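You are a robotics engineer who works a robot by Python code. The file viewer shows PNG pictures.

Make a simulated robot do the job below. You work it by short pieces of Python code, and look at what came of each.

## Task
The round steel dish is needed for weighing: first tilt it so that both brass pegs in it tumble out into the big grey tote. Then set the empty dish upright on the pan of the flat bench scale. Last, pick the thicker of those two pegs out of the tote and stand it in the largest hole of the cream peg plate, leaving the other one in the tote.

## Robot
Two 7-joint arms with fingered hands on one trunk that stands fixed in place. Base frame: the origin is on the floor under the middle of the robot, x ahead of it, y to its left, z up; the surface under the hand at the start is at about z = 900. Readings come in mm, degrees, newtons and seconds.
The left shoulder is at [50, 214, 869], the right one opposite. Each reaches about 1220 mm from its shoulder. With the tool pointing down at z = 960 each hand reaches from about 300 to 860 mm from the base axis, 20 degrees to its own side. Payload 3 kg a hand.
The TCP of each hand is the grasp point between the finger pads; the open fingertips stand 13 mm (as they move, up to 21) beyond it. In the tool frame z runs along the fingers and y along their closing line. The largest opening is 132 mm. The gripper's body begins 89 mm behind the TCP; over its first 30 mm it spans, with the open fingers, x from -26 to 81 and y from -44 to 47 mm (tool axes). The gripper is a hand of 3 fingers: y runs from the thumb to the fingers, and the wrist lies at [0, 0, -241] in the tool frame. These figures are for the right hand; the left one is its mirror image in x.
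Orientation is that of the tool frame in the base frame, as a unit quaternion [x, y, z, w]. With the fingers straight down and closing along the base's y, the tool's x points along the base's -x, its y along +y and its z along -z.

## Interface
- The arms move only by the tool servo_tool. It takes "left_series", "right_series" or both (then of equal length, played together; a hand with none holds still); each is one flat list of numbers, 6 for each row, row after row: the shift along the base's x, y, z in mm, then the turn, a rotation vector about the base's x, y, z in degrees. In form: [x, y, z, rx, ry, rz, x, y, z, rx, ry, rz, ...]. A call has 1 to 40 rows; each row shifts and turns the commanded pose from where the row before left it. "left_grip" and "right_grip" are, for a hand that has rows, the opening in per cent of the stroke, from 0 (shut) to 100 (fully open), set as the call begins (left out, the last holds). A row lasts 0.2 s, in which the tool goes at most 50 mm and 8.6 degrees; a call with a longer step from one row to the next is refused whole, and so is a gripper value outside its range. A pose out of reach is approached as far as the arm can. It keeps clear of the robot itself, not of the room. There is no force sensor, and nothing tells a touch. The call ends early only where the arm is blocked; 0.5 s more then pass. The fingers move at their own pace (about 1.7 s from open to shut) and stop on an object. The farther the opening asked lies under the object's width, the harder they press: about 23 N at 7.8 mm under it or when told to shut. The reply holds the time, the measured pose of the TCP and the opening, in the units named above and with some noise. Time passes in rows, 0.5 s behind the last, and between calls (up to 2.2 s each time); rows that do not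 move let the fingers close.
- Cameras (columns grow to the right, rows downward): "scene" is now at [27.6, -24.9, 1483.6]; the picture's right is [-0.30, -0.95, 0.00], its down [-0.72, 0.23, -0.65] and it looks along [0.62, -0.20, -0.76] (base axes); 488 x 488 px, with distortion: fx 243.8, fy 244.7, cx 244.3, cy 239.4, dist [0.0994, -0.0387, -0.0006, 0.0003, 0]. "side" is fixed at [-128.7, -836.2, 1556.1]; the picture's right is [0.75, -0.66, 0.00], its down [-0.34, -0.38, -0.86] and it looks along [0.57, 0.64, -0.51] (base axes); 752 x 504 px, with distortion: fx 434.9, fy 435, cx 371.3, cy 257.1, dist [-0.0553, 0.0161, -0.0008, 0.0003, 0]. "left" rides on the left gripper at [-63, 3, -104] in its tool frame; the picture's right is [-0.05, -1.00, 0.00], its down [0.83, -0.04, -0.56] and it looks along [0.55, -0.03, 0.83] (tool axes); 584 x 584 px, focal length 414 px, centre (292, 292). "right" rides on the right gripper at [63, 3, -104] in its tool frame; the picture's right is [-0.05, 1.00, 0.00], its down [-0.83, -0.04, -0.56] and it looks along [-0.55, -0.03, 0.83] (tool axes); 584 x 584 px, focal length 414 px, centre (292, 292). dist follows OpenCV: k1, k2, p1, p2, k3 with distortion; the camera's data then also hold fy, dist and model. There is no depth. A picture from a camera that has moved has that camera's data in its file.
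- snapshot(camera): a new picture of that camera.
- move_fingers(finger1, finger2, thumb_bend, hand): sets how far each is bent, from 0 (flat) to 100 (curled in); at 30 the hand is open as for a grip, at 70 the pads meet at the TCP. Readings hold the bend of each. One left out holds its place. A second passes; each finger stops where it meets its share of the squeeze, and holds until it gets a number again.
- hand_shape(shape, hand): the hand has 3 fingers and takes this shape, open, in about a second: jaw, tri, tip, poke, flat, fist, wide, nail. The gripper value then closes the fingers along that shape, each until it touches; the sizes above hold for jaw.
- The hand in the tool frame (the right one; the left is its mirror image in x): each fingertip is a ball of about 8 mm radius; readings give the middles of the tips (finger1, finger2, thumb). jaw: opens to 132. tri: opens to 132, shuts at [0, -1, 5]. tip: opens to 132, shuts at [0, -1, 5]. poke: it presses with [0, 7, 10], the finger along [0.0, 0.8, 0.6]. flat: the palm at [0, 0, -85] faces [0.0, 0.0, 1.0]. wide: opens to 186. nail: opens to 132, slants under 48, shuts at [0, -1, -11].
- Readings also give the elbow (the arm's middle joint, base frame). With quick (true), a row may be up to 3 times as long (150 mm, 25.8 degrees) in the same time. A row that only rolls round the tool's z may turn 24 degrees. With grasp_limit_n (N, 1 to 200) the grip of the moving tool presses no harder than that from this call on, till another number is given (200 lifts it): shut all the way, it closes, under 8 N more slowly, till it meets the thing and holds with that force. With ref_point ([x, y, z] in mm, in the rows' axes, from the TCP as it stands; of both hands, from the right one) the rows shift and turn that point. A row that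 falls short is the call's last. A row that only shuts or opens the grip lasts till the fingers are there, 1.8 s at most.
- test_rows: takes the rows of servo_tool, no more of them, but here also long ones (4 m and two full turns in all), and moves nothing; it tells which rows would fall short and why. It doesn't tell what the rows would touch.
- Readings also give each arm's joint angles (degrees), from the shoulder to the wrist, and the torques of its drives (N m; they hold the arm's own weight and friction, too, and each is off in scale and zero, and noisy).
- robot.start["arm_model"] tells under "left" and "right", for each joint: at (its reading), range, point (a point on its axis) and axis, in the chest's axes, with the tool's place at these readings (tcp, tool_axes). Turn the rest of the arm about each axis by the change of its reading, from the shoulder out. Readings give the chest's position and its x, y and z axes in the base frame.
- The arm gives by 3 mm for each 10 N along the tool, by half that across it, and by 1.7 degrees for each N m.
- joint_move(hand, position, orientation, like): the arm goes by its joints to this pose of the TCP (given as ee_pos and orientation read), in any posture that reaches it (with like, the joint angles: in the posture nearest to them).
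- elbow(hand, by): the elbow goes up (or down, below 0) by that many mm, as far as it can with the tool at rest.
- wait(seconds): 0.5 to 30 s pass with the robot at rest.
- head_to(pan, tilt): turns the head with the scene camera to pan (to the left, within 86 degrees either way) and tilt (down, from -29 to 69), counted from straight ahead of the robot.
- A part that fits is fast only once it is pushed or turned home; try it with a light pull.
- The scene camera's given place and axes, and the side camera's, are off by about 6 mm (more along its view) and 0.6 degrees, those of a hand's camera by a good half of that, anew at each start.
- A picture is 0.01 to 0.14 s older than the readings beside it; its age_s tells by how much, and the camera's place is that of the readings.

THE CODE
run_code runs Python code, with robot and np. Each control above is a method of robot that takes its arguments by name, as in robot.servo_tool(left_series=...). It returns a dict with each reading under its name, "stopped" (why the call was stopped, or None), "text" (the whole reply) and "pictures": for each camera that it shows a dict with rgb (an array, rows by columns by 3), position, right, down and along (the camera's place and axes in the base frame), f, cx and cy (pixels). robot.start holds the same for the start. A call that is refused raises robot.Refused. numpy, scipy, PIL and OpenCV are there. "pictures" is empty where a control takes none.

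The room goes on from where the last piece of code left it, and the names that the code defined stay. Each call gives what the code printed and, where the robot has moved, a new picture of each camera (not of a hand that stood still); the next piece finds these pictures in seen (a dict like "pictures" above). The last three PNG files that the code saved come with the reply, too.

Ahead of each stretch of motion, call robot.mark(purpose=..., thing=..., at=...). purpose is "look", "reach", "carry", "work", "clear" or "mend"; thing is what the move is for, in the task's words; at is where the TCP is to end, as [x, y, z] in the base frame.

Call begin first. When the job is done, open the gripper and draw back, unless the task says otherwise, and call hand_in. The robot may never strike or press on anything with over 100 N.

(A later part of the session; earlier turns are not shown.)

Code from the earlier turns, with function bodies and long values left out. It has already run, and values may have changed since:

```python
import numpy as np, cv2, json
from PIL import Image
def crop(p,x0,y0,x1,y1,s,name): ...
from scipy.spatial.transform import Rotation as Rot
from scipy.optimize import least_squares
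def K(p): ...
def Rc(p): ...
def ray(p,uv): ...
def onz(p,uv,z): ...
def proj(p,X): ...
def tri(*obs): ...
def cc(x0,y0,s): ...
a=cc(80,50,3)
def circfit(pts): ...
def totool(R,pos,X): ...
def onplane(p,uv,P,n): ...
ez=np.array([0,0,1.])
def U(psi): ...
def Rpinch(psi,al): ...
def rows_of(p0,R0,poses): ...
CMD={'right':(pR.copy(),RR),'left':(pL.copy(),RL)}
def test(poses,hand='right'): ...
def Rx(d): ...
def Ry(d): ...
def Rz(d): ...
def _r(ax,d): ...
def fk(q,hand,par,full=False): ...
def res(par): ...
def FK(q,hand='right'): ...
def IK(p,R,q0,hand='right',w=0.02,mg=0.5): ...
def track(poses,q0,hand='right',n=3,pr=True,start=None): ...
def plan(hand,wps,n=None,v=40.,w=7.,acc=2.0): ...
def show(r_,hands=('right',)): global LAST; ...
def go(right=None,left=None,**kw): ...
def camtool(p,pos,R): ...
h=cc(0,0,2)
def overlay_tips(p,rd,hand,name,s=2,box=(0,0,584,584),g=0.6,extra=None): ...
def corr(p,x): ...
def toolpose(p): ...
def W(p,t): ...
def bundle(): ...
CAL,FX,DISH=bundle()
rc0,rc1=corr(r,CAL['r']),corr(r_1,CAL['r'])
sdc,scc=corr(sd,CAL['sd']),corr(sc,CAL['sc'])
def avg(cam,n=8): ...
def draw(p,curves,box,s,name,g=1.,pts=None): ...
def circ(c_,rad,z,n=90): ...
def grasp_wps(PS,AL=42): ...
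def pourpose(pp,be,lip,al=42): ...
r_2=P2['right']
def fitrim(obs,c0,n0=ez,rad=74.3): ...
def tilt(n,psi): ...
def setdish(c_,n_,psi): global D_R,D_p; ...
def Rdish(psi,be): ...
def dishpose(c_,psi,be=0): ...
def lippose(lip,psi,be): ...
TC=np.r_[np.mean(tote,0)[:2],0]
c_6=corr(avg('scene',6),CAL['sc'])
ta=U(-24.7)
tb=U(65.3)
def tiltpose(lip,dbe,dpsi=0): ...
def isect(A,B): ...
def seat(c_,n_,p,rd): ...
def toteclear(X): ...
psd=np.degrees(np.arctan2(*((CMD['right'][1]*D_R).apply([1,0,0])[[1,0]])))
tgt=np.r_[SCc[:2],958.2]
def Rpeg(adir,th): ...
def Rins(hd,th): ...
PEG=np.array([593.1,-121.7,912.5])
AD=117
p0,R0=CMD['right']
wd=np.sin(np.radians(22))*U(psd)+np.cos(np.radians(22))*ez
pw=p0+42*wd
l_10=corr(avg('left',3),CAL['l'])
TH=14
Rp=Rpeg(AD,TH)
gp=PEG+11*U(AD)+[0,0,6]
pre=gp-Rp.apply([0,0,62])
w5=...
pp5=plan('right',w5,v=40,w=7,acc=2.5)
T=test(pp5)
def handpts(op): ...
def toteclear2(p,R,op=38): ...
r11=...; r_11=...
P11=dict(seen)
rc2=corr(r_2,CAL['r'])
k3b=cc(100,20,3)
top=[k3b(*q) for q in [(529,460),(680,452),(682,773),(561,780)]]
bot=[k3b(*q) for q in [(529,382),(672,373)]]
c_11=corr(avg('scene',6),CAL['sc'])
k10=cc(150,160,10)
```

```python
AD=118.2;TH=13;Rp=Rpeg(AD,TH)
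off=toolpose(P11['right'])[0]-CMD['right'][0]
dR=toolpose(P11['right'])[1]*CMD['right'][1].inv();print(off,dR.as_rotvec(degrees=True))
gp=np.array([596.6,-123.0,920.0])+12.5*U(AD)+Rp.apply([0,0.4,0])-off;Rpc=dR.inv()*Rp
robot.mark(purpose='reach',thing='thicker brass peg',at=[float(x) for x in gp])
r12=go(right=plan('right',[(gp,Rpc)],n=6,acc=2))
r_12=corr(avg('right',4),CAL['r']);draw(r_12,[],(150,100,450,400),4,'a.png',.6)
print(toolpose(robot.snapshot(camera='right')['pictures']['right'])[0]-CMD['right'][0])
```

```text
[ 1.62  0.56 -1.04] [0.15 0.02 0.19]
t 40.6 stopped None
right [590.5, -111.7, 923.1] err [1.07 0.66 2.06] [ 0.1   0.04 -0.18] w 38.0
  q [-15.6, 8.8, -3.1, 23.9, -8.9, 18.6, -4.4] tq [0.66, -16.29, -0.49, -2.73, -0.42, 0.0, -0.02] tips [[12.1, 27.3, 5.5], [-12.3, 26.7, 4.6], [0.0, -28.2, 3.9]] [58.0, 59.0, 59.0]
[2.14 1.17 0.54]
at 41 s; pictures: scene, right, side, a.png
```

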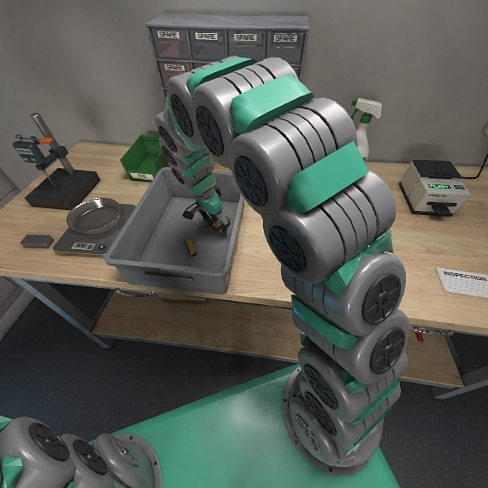

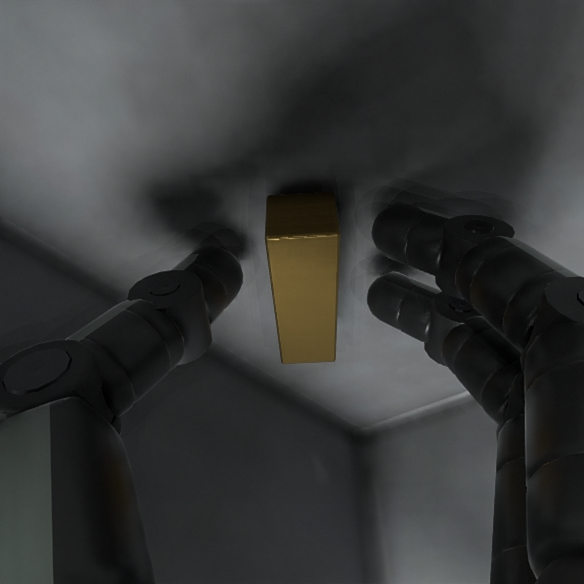

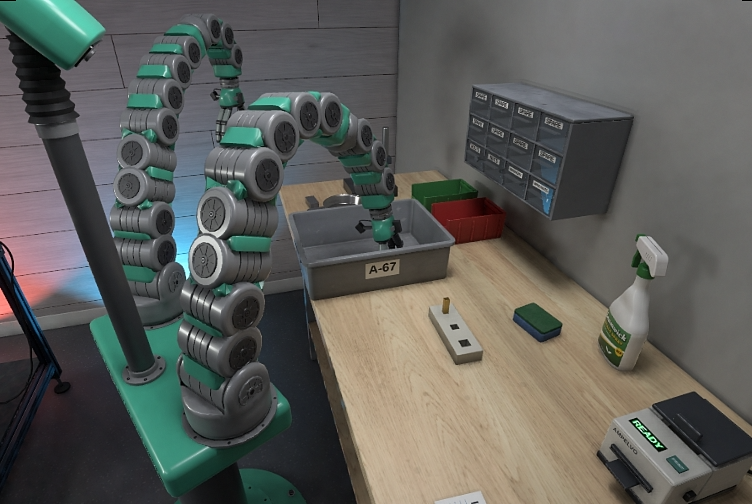

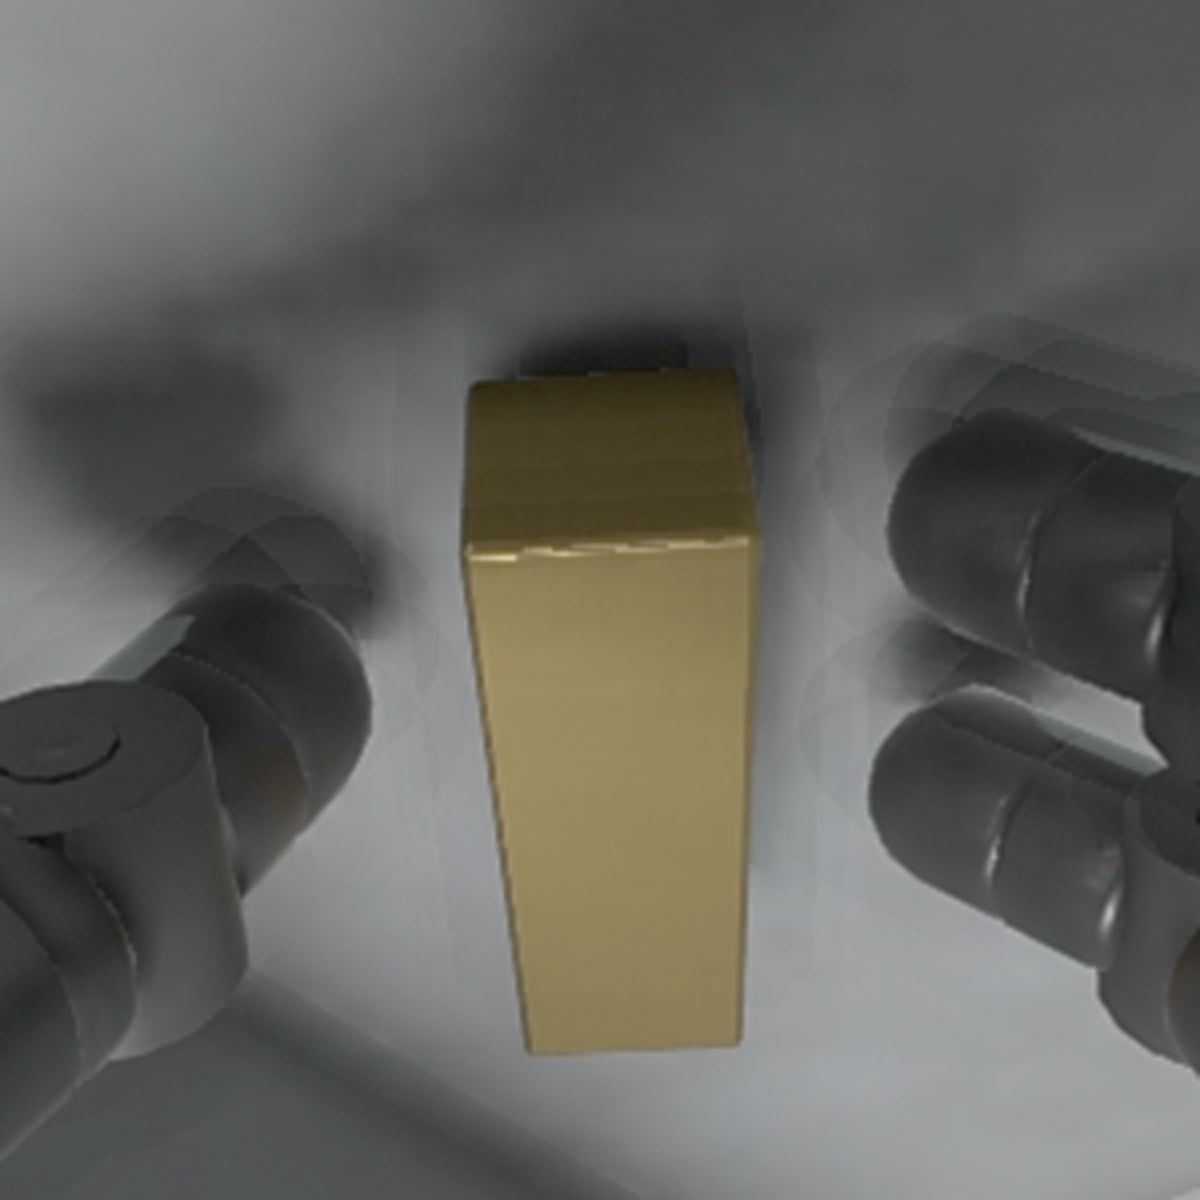

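```python
P12=dict(seen);k4=cc(150,100,4)
top2=[k4(*q) for q in [(462,552),(761,538),(742,1045),(528,1056)]];bot2=[k4(*q) for q in [(467,381),(737,367)]]
print([tri((r_11,p_),(r_12,q_)) for p_,q_ in zip(top+bot,top2+bot2)])
def boxpts(x,w,L):
    R=Rot.from_rotvec(x[3:6],degrees=True);return R
for zt in (920,922,924):
    Q=np.array([onz(r_12,q,zt) for q in top2]);print(zt,Q.mean(0),np.linalg.norm(Q-np.roll(Q,1,0),axis=1),np.degrees(np.arctan2(*(Q[0]+Q[1]-Q[2]-Q[3])[[1,0]])),[onplane(r_12,q,Q[0],U(118))[2].round(1) for q in bot2])
    Qc=Q.mean(0)
    print('   tips (along from centre, across, z-ztop)',[np.array([(w-Qc)@U(AD),(w-Qc)@U(AD-90),w[2]-zt]).round(1) for w in [W(P12['right'],t) for t in r12['right_fingertips']]])
```

```text
[(array([573.71, -99.97, 924.22]), [0.2, 0.2]), (array([590.47, -90.93, 924.57]), [0.3, 0.3]), (array([ 617.25, -140.73,  925.61]), [0.2, 0.2]), (array([ 600.36, -149.56,  925.89]), [0.3, 0.3]), (array([573.39, -99.62, 905.69]), [0.1, 0.1]), (array([590.16, -90.11, 906.58]), [0.2, 0.2])]
920 [ 598.63 -125.63  920.  ] [61.84 20.21 61.4  20.31] 118.29878793742621 [np.float64(899.8), np.float64(899.8)]
   tips (along from centre, across, z-ztop) [array([26.4, 28. , -6.6]), array([ 2.9, 27.2, -0.1]), array([ 15.4, -27.6,  -2.2])]
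922 [ 597.51 -123.56  922.  ] [60.42 19.75 59.99 19.84] 118.29878793742621 [np.float64(902.3), np.float64(902.2)]
   tips (along from centre, across, z-ztop) [array([24. , 28. , -8.6]), array([ 0.5, 27.2, -2.1]), array([ 13. , -27.6,  -4.2])]
924 [ 596.38 -121.49  924.  ] [59.   19.28 58.58 19.38] 118.29878793742608 [np.float64(904.7), np.float64(904.7)]
   tips (along from centre, across, z-ztop) [array([ 21.7,  28. , -10.6]), array([-1.9, 27.2, -4.1]), array([ 10.6, -27.6,  -6.2])]
at 41 s; pictures: none, as the robot has not moved
```

```python
p0,R0=CMD['right'];g2=p0+[0,0,-0.9]-0.3*U(AD-90)
r13=go(right=[(g2,R0)]*4,right_grip=0)
r_13=corr(avg('right',3),CAL['r']);draw(r_13,[],(150,100,450,400),4,'a.png',.6)
if 14<r13['right_width']<21:
    robot.mark(purpose='carry',thing='thicker brass peg',at=[float(x) for x in g2+[-4,8,45]])
    r14=go(right=plan('right',[(g2+[-4,8,45],R0)],n=5,acc=2))
    r_14=corr(avg('right',3),CAL['r']);draw(r_14,[],(150,100,450,400),4,'b.png',.6)
```

```text
t 42.3 stopped None
right [590.9, -112.3, 921.5] err [1.73 0.2  1.36] [ 0.19 -0.02 -0.17] w 16.4
  q [-15.6, 8.8, -3.1, 24.0, -8.9, 18.5, -4.4] tq [0.31, -15.63, -0.27, -2.6, -0.39, -0.13, -0.08] tips [[12.7, 16.0, 5.0], [-12.2, 16.5, 5.1], [0.1, -14.7, 3.8]] [65.0, 65.0, 66.0]
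t 43.8 stopped None
right [585.1, -103.7, 967.7] err [-0.07  0.8   2.56] [ 0.19 -0.02 -0.17] w 15.9
  q [-16.5, 7.9, -2.9, 22.8, -8.6, 21.0, -5.1] tq [0.62, -17.18, -0.6, -4.43, -0.64, -0.45, -0.1] tips [[12.7, 16.0, 5.0], [-12.2, 16.5, 5.1], [0.1, -14.7, 3.8]] [65.0, 65.0, 66.0]
at 44 s; pictures: scene, right, side, a.png, b.png
```

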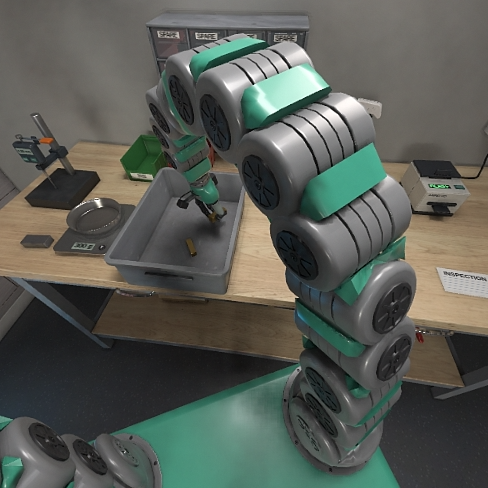

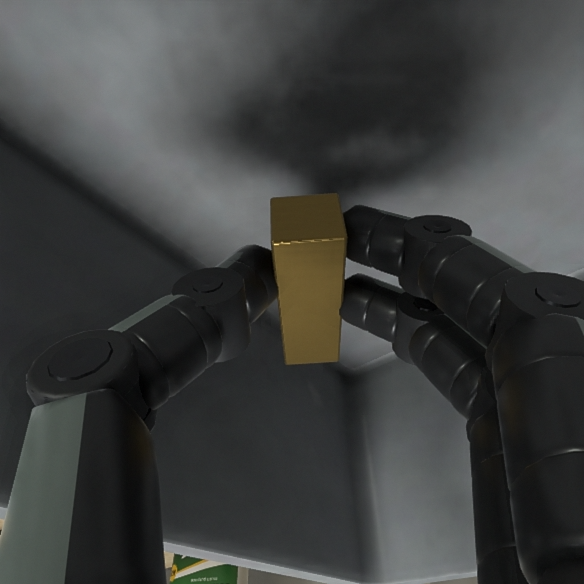

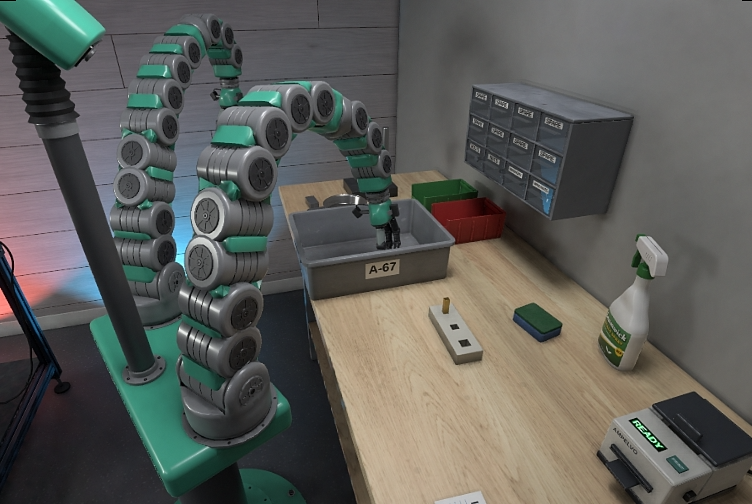

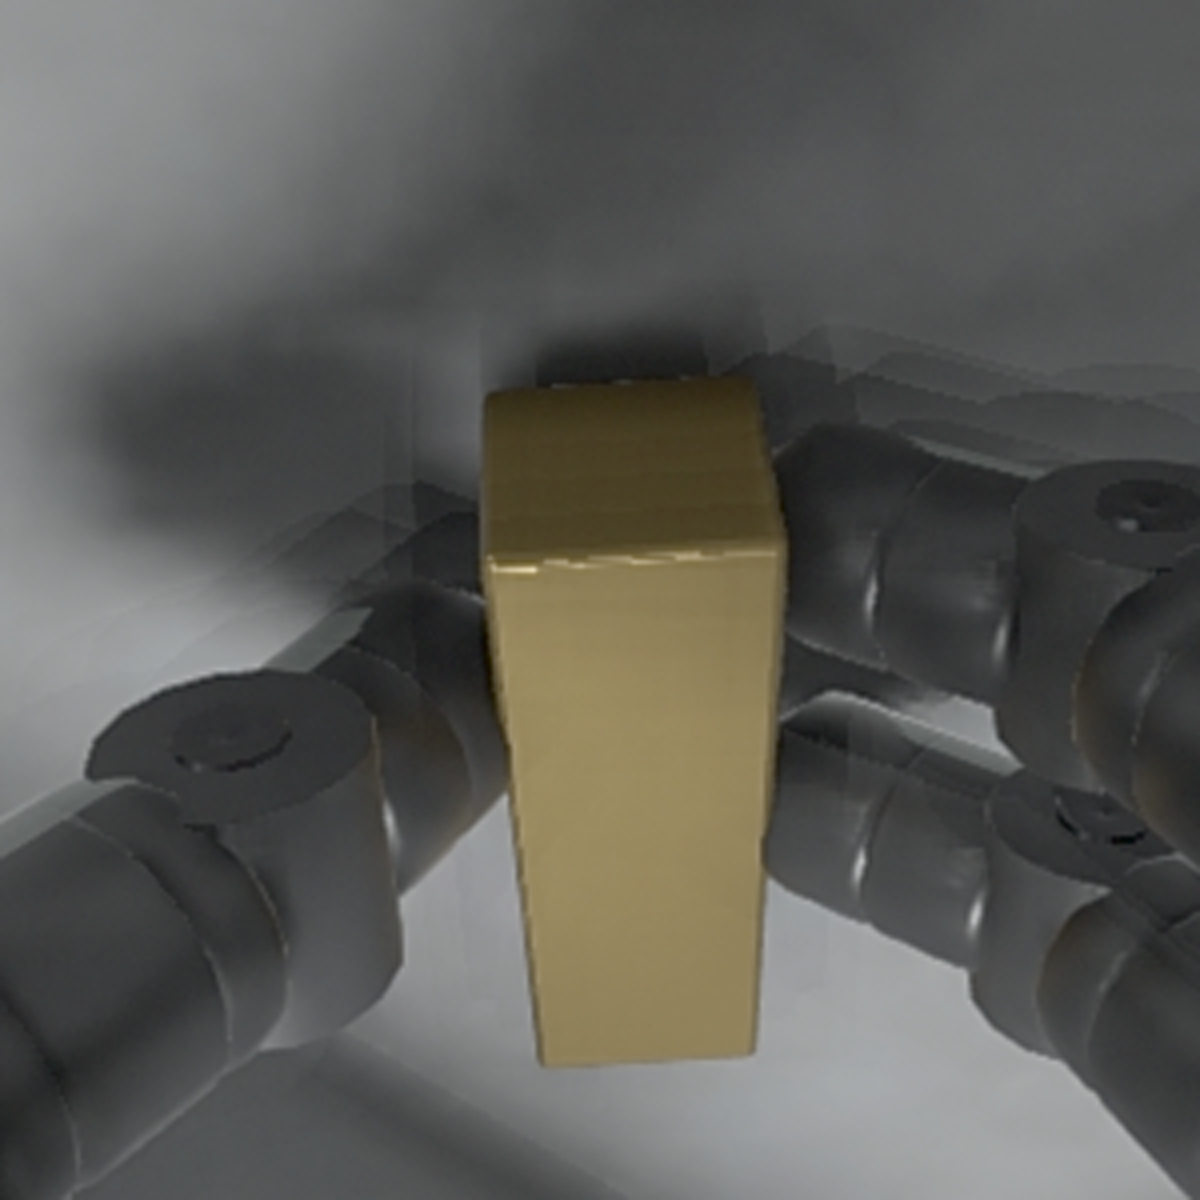

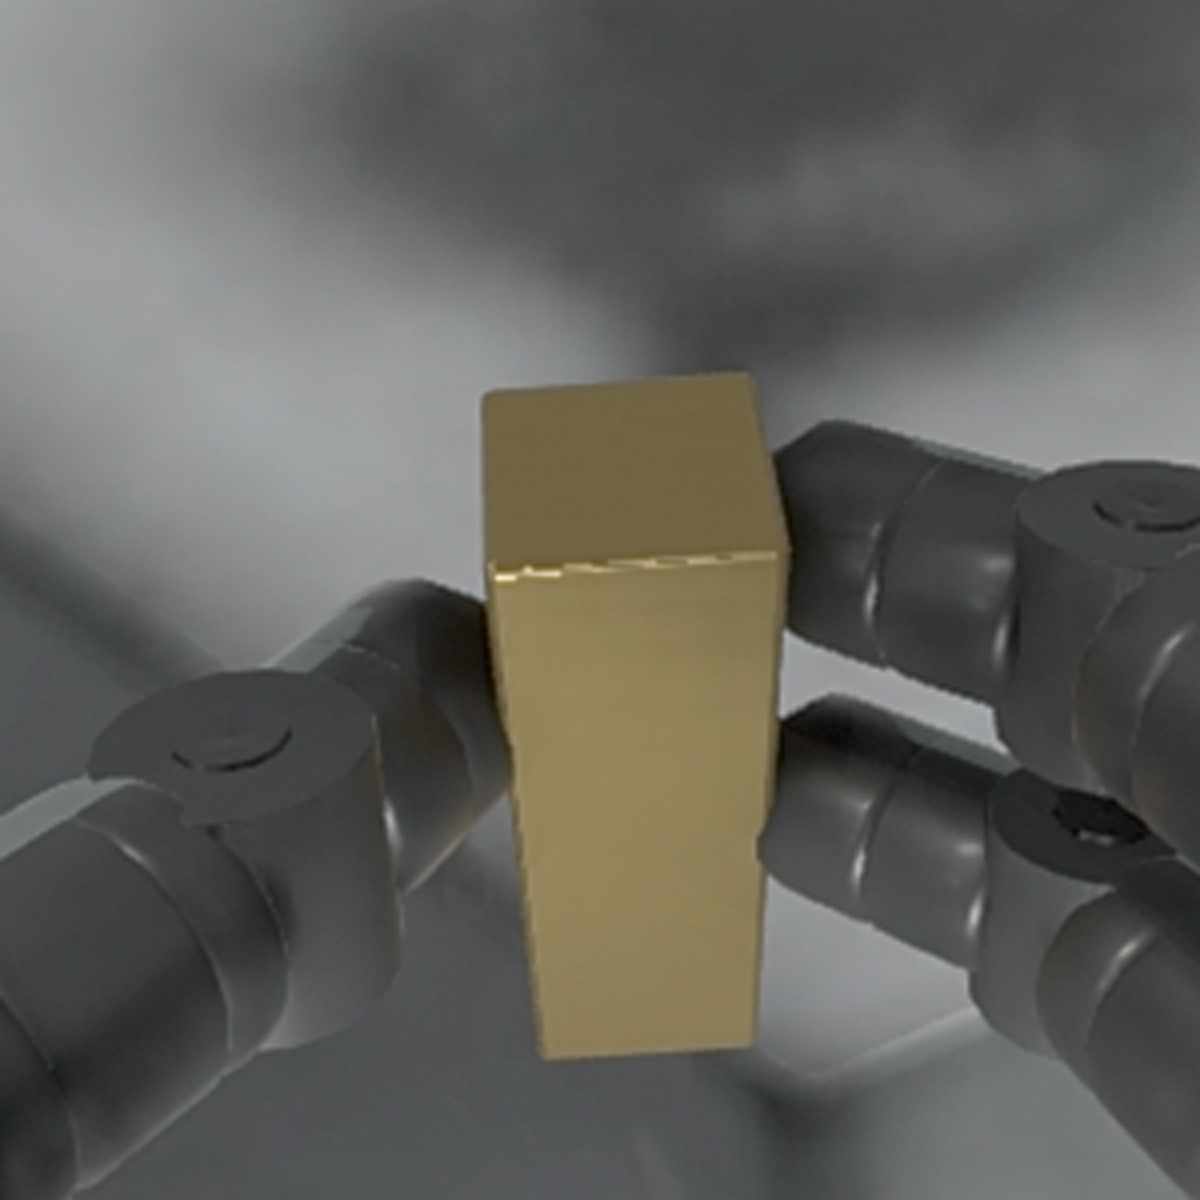

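```python
cab=[tri((scc,q1),(sdc,q2)) for q1,q2 in [((294,120),(557,221)),((310,28),(571,126)),((147,24),(471,87)),((166,113),(464,163))]];print(cab)
CB=np.array([x[0] for x in cab])
HOLE=FX['hole'].copy()
w6=[([577,-95,1035],Rins(114,92)),([548,-170,1088],Rins(98,62)),([505,-330,1075],Rins(74,28)),(HOLE+[0,0,88]-4*U(62),Rins(62,13))]
pp6=plan('right',w6,v=36,w=6.5,acc=2);T=test(pp6);print(len(pp6),T['text'].split('\n')[0])
o=track(pp6,r14['right_joint angles'],n=1,pr=False)
cn=np.cross(CB[3]-CB[0],ez);cn/=np.linalg.norm(cn);cn*=np.sign(cn@(np.array([0,0,1200])-CB[0]))
print('front plane dist of arm axis',[round(np.min((FK(q)[2]-CB[0])@cn)) for q,e in o])
print('tote',[round(toteclear2(*x,op=19)) for x in pp6])
def pegclear(p,R):
    X=p+R.apply([[-42,0,14]]);d=X-TC;dd=np.maximum(np.abs(d@tb)-140,np.abs(d@ta)-192)
    return np.min(np.hypot(np.maximum(np.abs(dd)-9,0),np.maximum(X[:,2]-1017,0)))-14
print('peg',[round(pegclear(*x)) for x in pp6])
```

```text
[(array([ 796.17, -443.33, 1115.06]), [0.1, 0.1]), (array([ 772.69, -436.11, 1341.89]), [5.6, 5.6]), (array([ 954.38,  -41.84, 1343.35]), [2.2, 2.2]), (array([ 970.23,  -35.76, 1114.09]), [3.6, 3.6])]
20 every row is in reach
front plane dist of arm axis [329, 332, 338, 335, 322, 308, 295, 283, 276, 275, 275, 276, 278, 281, 285, 292, 297, 294, 289, 287]
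tote [29, 38, 48, 53, 52, 52, 53, 52, 52, 53, 62, 77, 97, 118, 142, 170, 197, 225, 246, 254]
peg [28, 31, 31, 29, 25, 22, 24, 26, 30, 40, 56, 75, 97, 120, 143, 171, 198, 225, 244, 251]
at 44 s; pictures: scene, side
```

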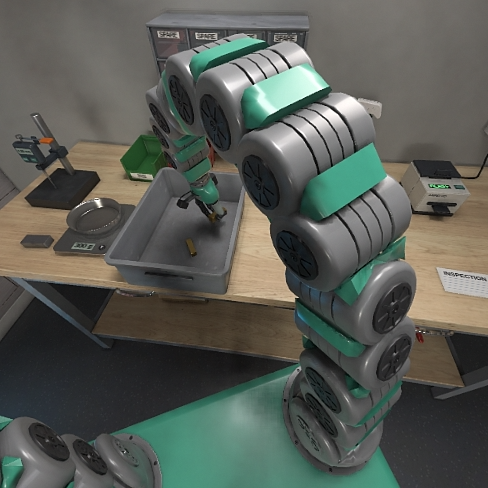

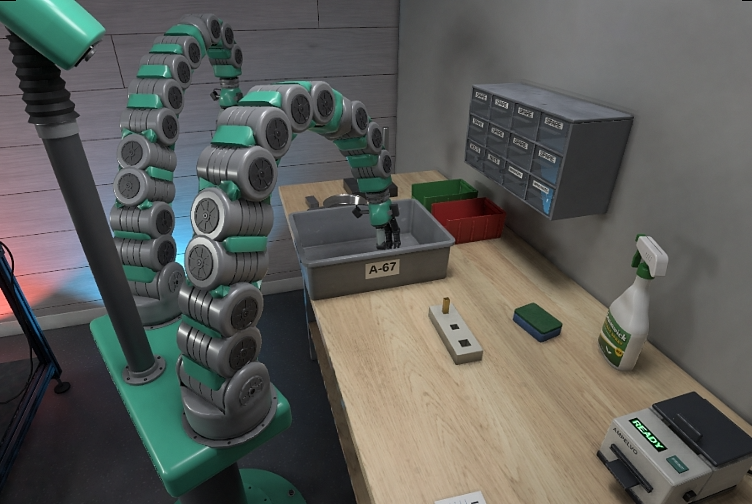

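```python
robot.mark(purpose='carry',thing='thicker brass peg',at=[float(x) for x in HOLE+[0,0,24]])
r15=go(right=pp6)
raw15=avg('right',5);r_15=corr(raw15,CAL['r']);draw(r_15,[],(180,150,440,470),4,'a.png',.7)
s_15=corr(avg('side',6),CAL['sd']);draw(s_15,[],(410,260,510,380),9,'b.png',.7)
c_15=corr(avg('scene',6),CAL['sc']);draw(c_15,[],(270,170,370,250),10,'c.png',.7)
```

```text
t 48.2 stopped None
right [483.5, -447.4, 1019.1] err [1.22 0.39 1.97] [ 0.05  0.   -0.01] w 16.5
  q [35.6, 12.3, 29.0, 20.2, 17.2, 32.4, -34.7] tq [0.44, -18.98, -5.75, 0.55, 2.52, 1.29, -0.02] tips [[12.7, 16.0, 5.0], [-12.2, 16.5, 5.1], [0.1, -14.7, 3.8]] [65.0, 66.0, 66.0]
at 48 s; pictures: scene, right, side, a.png, b.png, c.png
```

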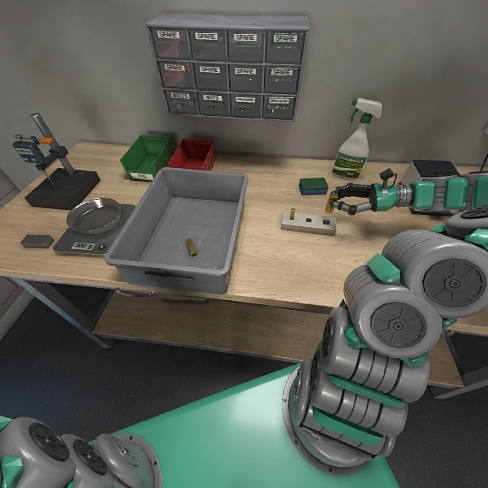

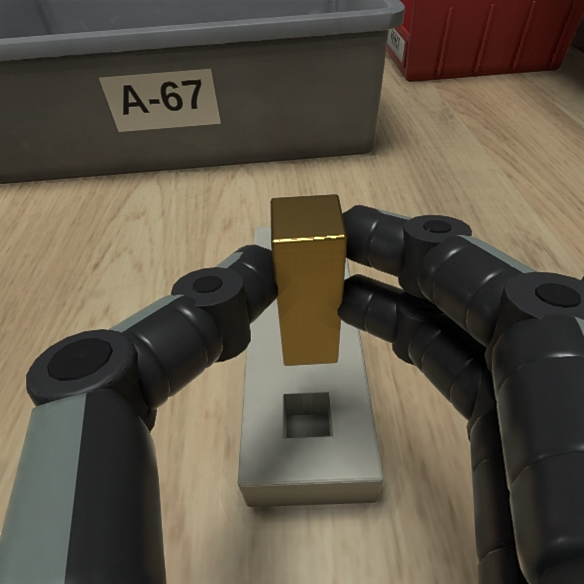

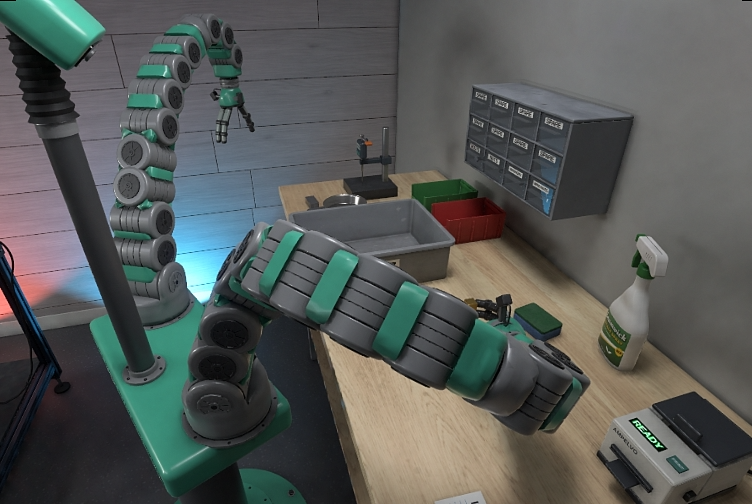

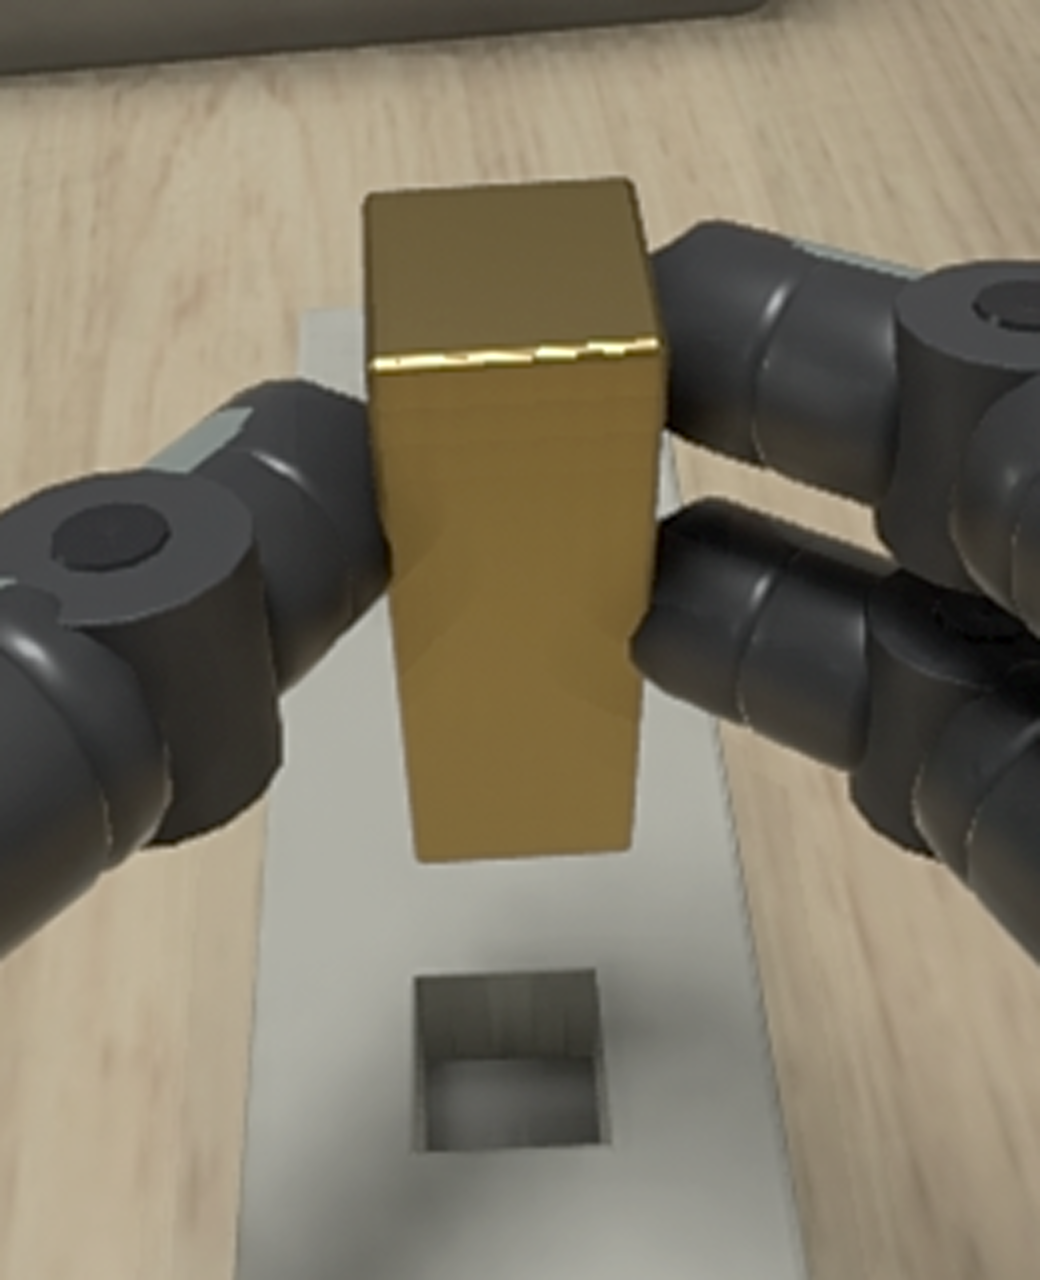

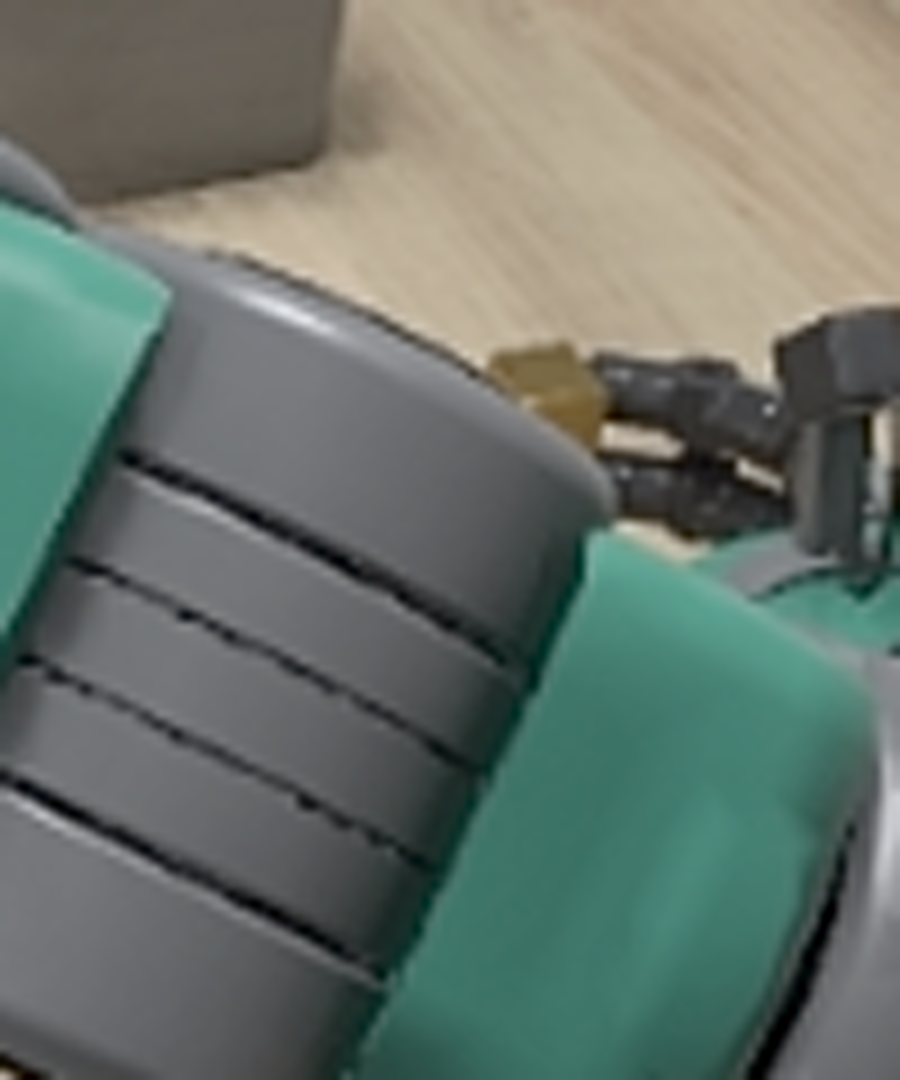

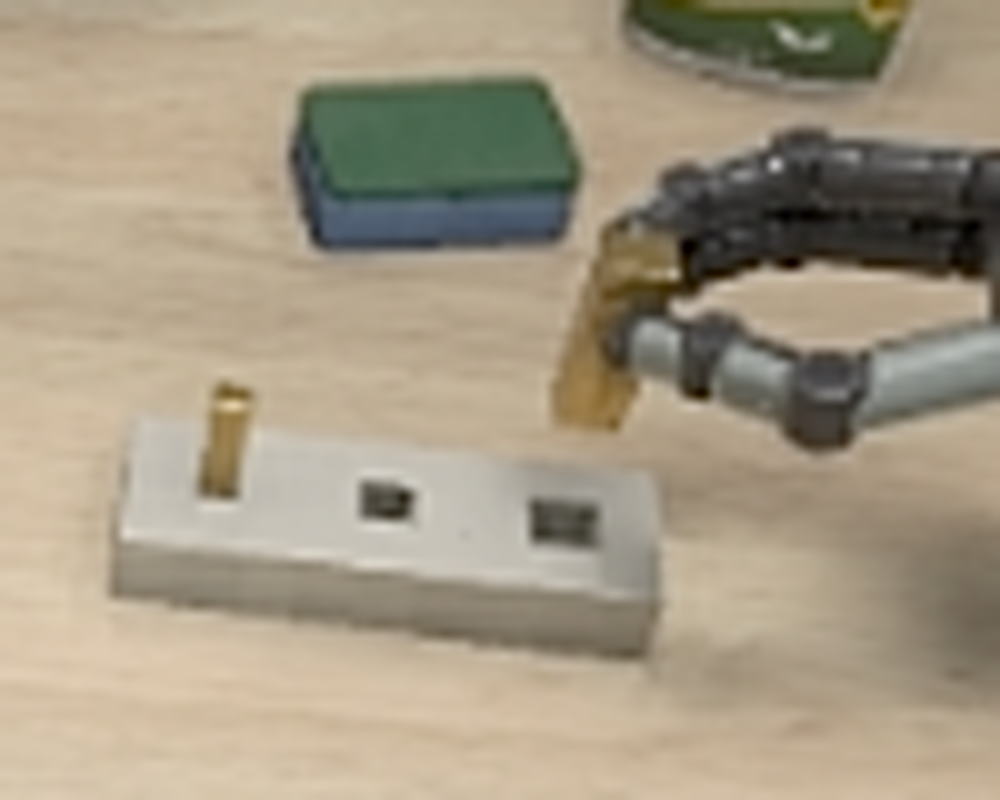

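```python
from scipy.ndimage import map_coordinates, gaussian_filter
def edge(p,A,B,t0=.15,t1=.85,n=14,half=3.0,sg=.7):
    """sub-pixel edge points near the segment A-B"""
    im=gaussian_filter(p['rgb'].astype(float),(sg,sg,0));A=np.array(A,float);B=np.array(B,float);d=(B-A)/np.linalg.norm(B-A);nn=np.array([-d[1],d[0]])
    ss=np.arange(-half,half+.01,.1);out=[]
    for t in np.linspace(t0,t1,n):
        prof=0
        for o_ in(-1,0,1):
            pts=A+t*(B-A)+o_*d+np.outer(ss,nn)
            prof=prof+np.stack([map_coordinates(im[...,c_],[pts[:,1],pts[:,0]],order=3,prefilter=True) if False else map_coordinates(im[...,c_],[pts[:,1],pts[:,0]],order=1) for c_ in range(3)],1)
        g=np.linalg.norm(gaussian_filter(prof,(4,0),order=(1,0),mode='nearest'),axis=1);i=np.argmax(g)
        m=(np.abs(ss-ss[i])<1.3)&(g>.5*g[i]);s_=(ss[m]*g[m]).sum()/g[m].sum()
        out.append(A+t*(B-A)+s_*nn)
    return np.array(out)
def lin(P):
    m=P.mean(0);d=np.linalg.svd(P-m)[2][0];res_=(P-m)@[-d[1],d[0]];k=np.abs(res_)<max(.15,2*np.std(res_))
    m=P[k].mean(0);d=np.linalg.svd(P[k]-m)[2][0];return np.array([m,m+d])
def quad(p,Q,rng=None,half=3.):
    Ls=[lin(edge(p,Q[i],Q[(i+1)%4],*(rng[i] if rng else(.15,.85)),half=half)) for i in range(4)]
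    return np.array([isect(Ls[i-1],Ls[i]) for i in range(4)])
k4=cc(180,150,4)
hq15=quad(r_15,[k4(*q) for q in[(414,976),(597,968),(612,1146),(412,1153)]],half=1.8);print(hq15)
hq1=quad(rc1,[h(*q) for q in[(655,866),(717,904),(684,934),(622,896)]],half=2.5)
hq2=quad(rc2,[h(*q) for q in[(841,1006),(937,1085),(901,1120),(811,1044)]],half=2.5)
hq0=quad(rc0,[a(*q) for q in[(694,494),(750,492),(750,543),(696,546)]],half=2)
for nm,p,Qq in(('0',rc0,hq0),('1',rc1,hq1),('2',rc2,hq2),('15',r_15,hq15)):
    Q=np.array([onz(p,q,929) for q in Qq]);e_=Q-np.roll(Q,1,0);print(nm,Q.mean(0),np.linalg.norm(e_,axis=1),np.degrees(np.arctan2(e_[:,1],e_[:,0]))%90)
print(tri(*[(p,isect(Qq[[0,2]],Qq[[1,3]])) for p,Qq in((rc0,hq0),(rc1,hq1),(rc2,hq2),(r_15,hq15))]))
print('plate end corners',tri((r_15,(238,486)),(rc1,h(625,797)),(rc0,a(643,448))),tri((r_15,(383,482)),(rc1,h(547,887)),(rc0,a(651,588))))
print('hole floor',onplane(r_15,k4(510,1058),onz(r_15,(hq15[0]+hq15[1])/2,929),U(62)))
def pegedges(p,c6):
    FL,FR,NR,NL,BR,BL=[np.array(x) for x in c6]
    return {'far':edge(p,FL,FR),'tl':edge(p,FL,NL,.2,.6),'tr':edge(p,FR,NR,.12,.35,8),'l':edge(p,NL,BL,.52,.93),'r':edge(p,NR,BR,.72,.93,10),'r2':edge(p,NR,BR,.18,.28,5),'bot':edge(p,BL,BR)}
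c6_15=[k4(*q) for q in[(364,194),(633,177),(666,345),(369,366),(631,850),(418,863)]]
PE=pegedges(r_15,c6_15)
im=cv2.resize((255*(r_15['rgb'][180:450,240:380]/255.)**.7).astype(np.uint8),None,fx=5,fy=5,interpolation=cv2.INTER_CUBIC)
for q in list(np.concatenate(list(PE.values())))+list(hq15):cv2.circle(im,tuple(np.round((q-[240,180]+.5)*5-.5).astype(int).tolist()),1,(255,0,0),-1)
Image.fromarray(im).save('a.png')
```

```text
[[283.07 393.53]
 [328.45 391.68]
 [332.53 435.78]
 [282.35 438.17]]
0 [ 484.25 -444.48  929.  ] [21.51 21.89 21.4  20.84] [64.03 62.3  61.22 62.59]
1 [ 485.13 -444.75  929.  ] [21.1  21.35 21.05 21.38] [62.22 62.21 62.3  62.35]
2 [ 483.87 -445.32  929.  ] [20.97 21.46 20.99 21.43] [62.31 62.36 62.23 62.31]
15 [ 484.04 -444.92  929.  ] [21.77 21.5  21.55 21.98] [61.16 62.15 62.43 62.72]
(array([ 484.18, -444.84,  929.24]), [0.4, 0.4, 0.6, 0.1])
plate end corners (array([ 444.47, -456.86,  928.67]), [1.1, 0.8, 0.7]) (array([ 497.24, -484.32,  926.58]), [1.2, 0.7, 0.8])
hole floor [ 489.31 -435.46  907.13]
at 48 s; pictures: a.png
```

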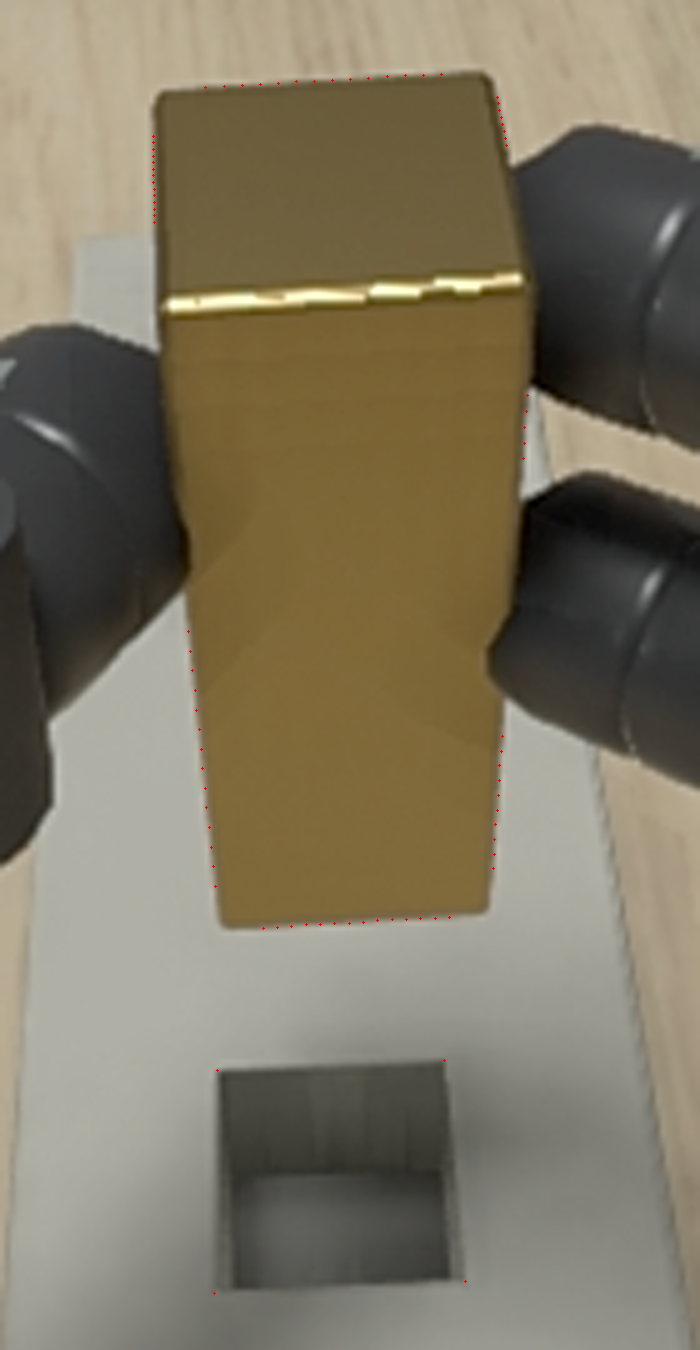

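```python
SG=np.array([[i,j,k] for i in(-1,1) for j in(-1,1) for k in(-1,1)],float)
def sil_res(p,pts,c_,R,w,L,rho):
    """signed distance (px) of picture points from the silhouette of a rounded box"""
    V=c_+R.apply(SG*[w/2-rho,w/2-rho,L/2-rho]);uv=proj(p,V);dep=(V-p['position'])@Rc(p)[2];rad=rho*p['f']/dep
    from scipy.spatial import ConvexHull
    hv=ConvexHull(uv).vertices;pts=np.array(pts);D=[]
    for i,j in zip(hv,np.roll(hv,-1)):
        d=uv[j]-uv[i];l=np.linalg.norm(d);d=d/l;nn=np.array([d[1],-d[0]]);t=np.clip((pts-uv[i])@d/l,0,1)
        D.append((pts-uv[i])@nn-(rad[i]*(1-t)+rad[j]*t))
    return np.max(D,0)
# silhouette points of the standing peg in the dish pictures
E1=np.concatenate([edge(rc1,h(103,502),h(296,391),.55,.9),edge(rc1,h(103,502),h(105,570),.15,.8,8),edge(rc1,h(105,570),h(187,610),.25,.85,8),edge(rc1,h(187,610),h(353,478),.3,.9),edge(rc1,h(356,418),h(353,478),.2,.8,8),edge(rc1,h(296,391),h(356,418),.2,.8,8)])
E2=np.concatenate([edge(rc2,h(198,501),h(434,409),.3,.9),edge(rc2,h(198,501),h(220,576),.15,.85,8),edge(rc2,h(220,576),h(271,616),.2,.85,8),edge(rc2,h(271,616),h(340,585),.15,.6,8),edge(rc2,h(486,432),h(487,488),.2,.8,8),edge(rc2,h(434,409),h(486,432),.2,.8,8)])
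E0=np.concatenate([edge(rc0,a(*A),a(*B),.2,.8,7,half=2) for A,B in[((253,375),(272,432)),((272,432),(327,420)),((327,420),(358,365)),((358,365),(344,316)),((344,316),(297,323)),((297,323),(253,375))]])
def f(x,rho):
    R=Rot.from_euler('z',x[3],degrees=True);o=[]
    for i,(p,E_) in enumerate(((rc0,E0),(rc1,E1),(rc2,E2))):
        d=x[6+3*i:9+3*i];o+=list(sil_res(p,E_,x[:3]+d,R,x[4],x[5],rho)/.4)+list(d/.6)
    return np.array(o)
for rho in(.5,.8,1.1):
    s=least_squares(f,np.r_[355.5,-538.7,943,70,19.5,60,np.zeros(9)],args=(rho,),loss='soft_l1');print(rho,s.x[:6],np.sqrt(np.mean(s.fun**2)))
EP=np.concatenate(list(PE.values()))
def fitpeg(p,E_,w,L,rho,c0,R0_):
    def f(x):return sil_res(p,E_,x[:3],Rot.from_rotvec(x[3:],degrees=True)*R0_,w,L,rho)
    s=least_squares(f,np.r_[c0,0,0,0],loss='soft_l1',f_scale=.3,diff_step=None);R=Rot.from_rotvec(s.x[3:],degrees=True)*R0_
    return s.x[:3],R,np.sqrt(np.mean(s.fun**2))
RH=Rot.from_euler('z',62.3,degrees=True);HOLE=np.array([484.1,-444.9,929.2])
for w_,L_ in((19.2,60),(19.5,60),(19.8,60),(19.5,59)):
    c_,R,e=fitpeg(r_15,EP,w_,L_,.8,HOLE+[0,0,75],RH)
    print(w_,L_,'bottom in hole axes',RH.inv().apply(c_-R.apply([0,0,L_/2])-HOLE),'rot',(RH.inv()*R).as_rotvec(degrees=True),round(e,3),'top-tips',[ (R.inv().apply(W(raw15,t)-c_)).round(1) for t in r15['right_fingertips']])
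```

```text
0.5 [ 355.29 -538.56  944.02   69.06   19.11   59.32] 0.665206307564377
0.8 [ 355.25 -538.48  944.12   69.1    19.28   59.44] 0.6849736013247022
1.1 [ 355.2  -538.4   944.22   69.14   19.45   59.56] 0.7071403566388772
19.2 60 bottom in hole axes [ 3.78 -2.11 49.3 ] rot [ 0.33 -2.66  1.03] 0.184 top-tips [array([  3.7, -15.7,  21.3]), array([ -2.9, -16.1,  -2.7]), array([-0.1, 15.1,  9.4])]
19.5 60 bottom in hole axes [ 4.57 -2.11 48.2 ] rot [ 0.37 -1.87  1.11] 0.11 top-tips [array([  2.3, -15.6,  22.5]), array([ -4.1, -16. ,  -1.6]), array([-1.4, 15.1, 10.5])]
19.8 60 bottom in hole axes [ 5.36 -2.12 47.09] rot [ 0.42 -1.04  1.19] 0.063 top-tips [array([  0.7, -15.5,  23.6]), array([ -5.3, -16. ,  -0.5]), array([-2.8, 15.2, 11.5])]
19.5 59 bottom in hole axes [ 3.86 -2.08 49.14] rot [ 0.43 -0.95  1.2 ] 0.062 top-tips [array([  2.1, -15.6,  22.1]), array([ -3.8, -16.1,  -2.1]), array([-1.4, 15.1, 10. ])]
at 48 s; pictures: none, as the robot has not moved
```

```python
PW,PL=19.4,58.8
def setpeg(p,E_,c0):
    global G_p,G_R
    c_,R,e=fitpeg(p,E_,PW,PL,.8,c0,RH);bt=c_-R.apply([0,0,PL/2]);p0,R0=CMD['right']
    G_R=R0.inv()*R;G_p=R0.inv().apply(bt-p0);return bt,R,e
def pegpose(bt,R=None):
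    Rt=(R if R is not None else RH)*G_R.inv();return np.array(bt)-Rt.apply(G_p),Rt
print(setpeg(r_15,EP,HOLE+[0,0,78]),G_p)
w7=[pegpose(HOLE+[0,0,6])]
o=track(w7+[pegpose(HOLE+[0,0,-19])],r15['right_joint angles']);print(FK(o[-1][0])[2][-6:]);print(test(w7+[pegpose(HOLE+[0,0,-19])])['text'])
robot.mark(purpose='carry',thing='thicker brass peg',at=[float(x) for x in pegpose(HOLE+[0,0,-18])[0]])
r16=go(right=plan('right',w7,n=6,acc=2.5))
raw16=avg('right',5);r_16=corr(raw16,CAL['r']);draw(r_16,[],(220,170,400,440),5,'a.png',.7)
c_16=corr(avg('scene',12),CAL['sc']);draw(c_16,[],(300,190,360,240),18,'c.png',.7)
```

```text
(array([ 487.54, -442.8 ,  978.9 ]), Rotation.from_matrix(array([[ 0.45, -0.89, -0.  ],
                            [ 0.89,  0.45, -0.02],
                            [ 0.02,  0.01,  1.  ]])), np.float64(0.06305159648732891)) [-35.71   2.31  15.3 ]
[ 479. -449.  974.] [ 36.3  13.2  30.1  20.8  14.5  31.  -38.7] 0.0
[ 479. -449.  949.] [ 35.9  14.1  30.6  20.8  14.   30.7 -41.1] 0.0
[[ 217.63 -650.18 1138.98]
 [ 254.66 -685.46 1098.21]
 [ 310.73 -688.62 1047.33]
 [ 364.26 -653.18 1007.06]
 [ 392.74 -602.42  992.51]
 [ 478.81 -449.03  948.54]]
every row is in reach
right fingertips at the last pose, as now bent (base frame): [[498.0, -449.0, 961.0], [495.0, -454.0, 938.0], [469.0, -437.0, 949.0]]
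t 49.7 stopped None
right [479.9, -447.9, 973.3] err [ 1.09  1.13 -0.24] [0.15 0.26 0.08] w 16.5
  q [36.1, 13.1, 30.1, 20.8, 14.6, 30.9, -38.3] tq [0.98, -18.27, -5.54, 0.23, 2.31, 1.6, 0.0] tips [[12.7, 16.0, 5.0], [-12.5, 16.9, 4.1], [0.1, -14.7, 3.8]] [65.0, 66.0, 66.0]
at 50 s; pictures: scene, right, side, a.png, c.png
```

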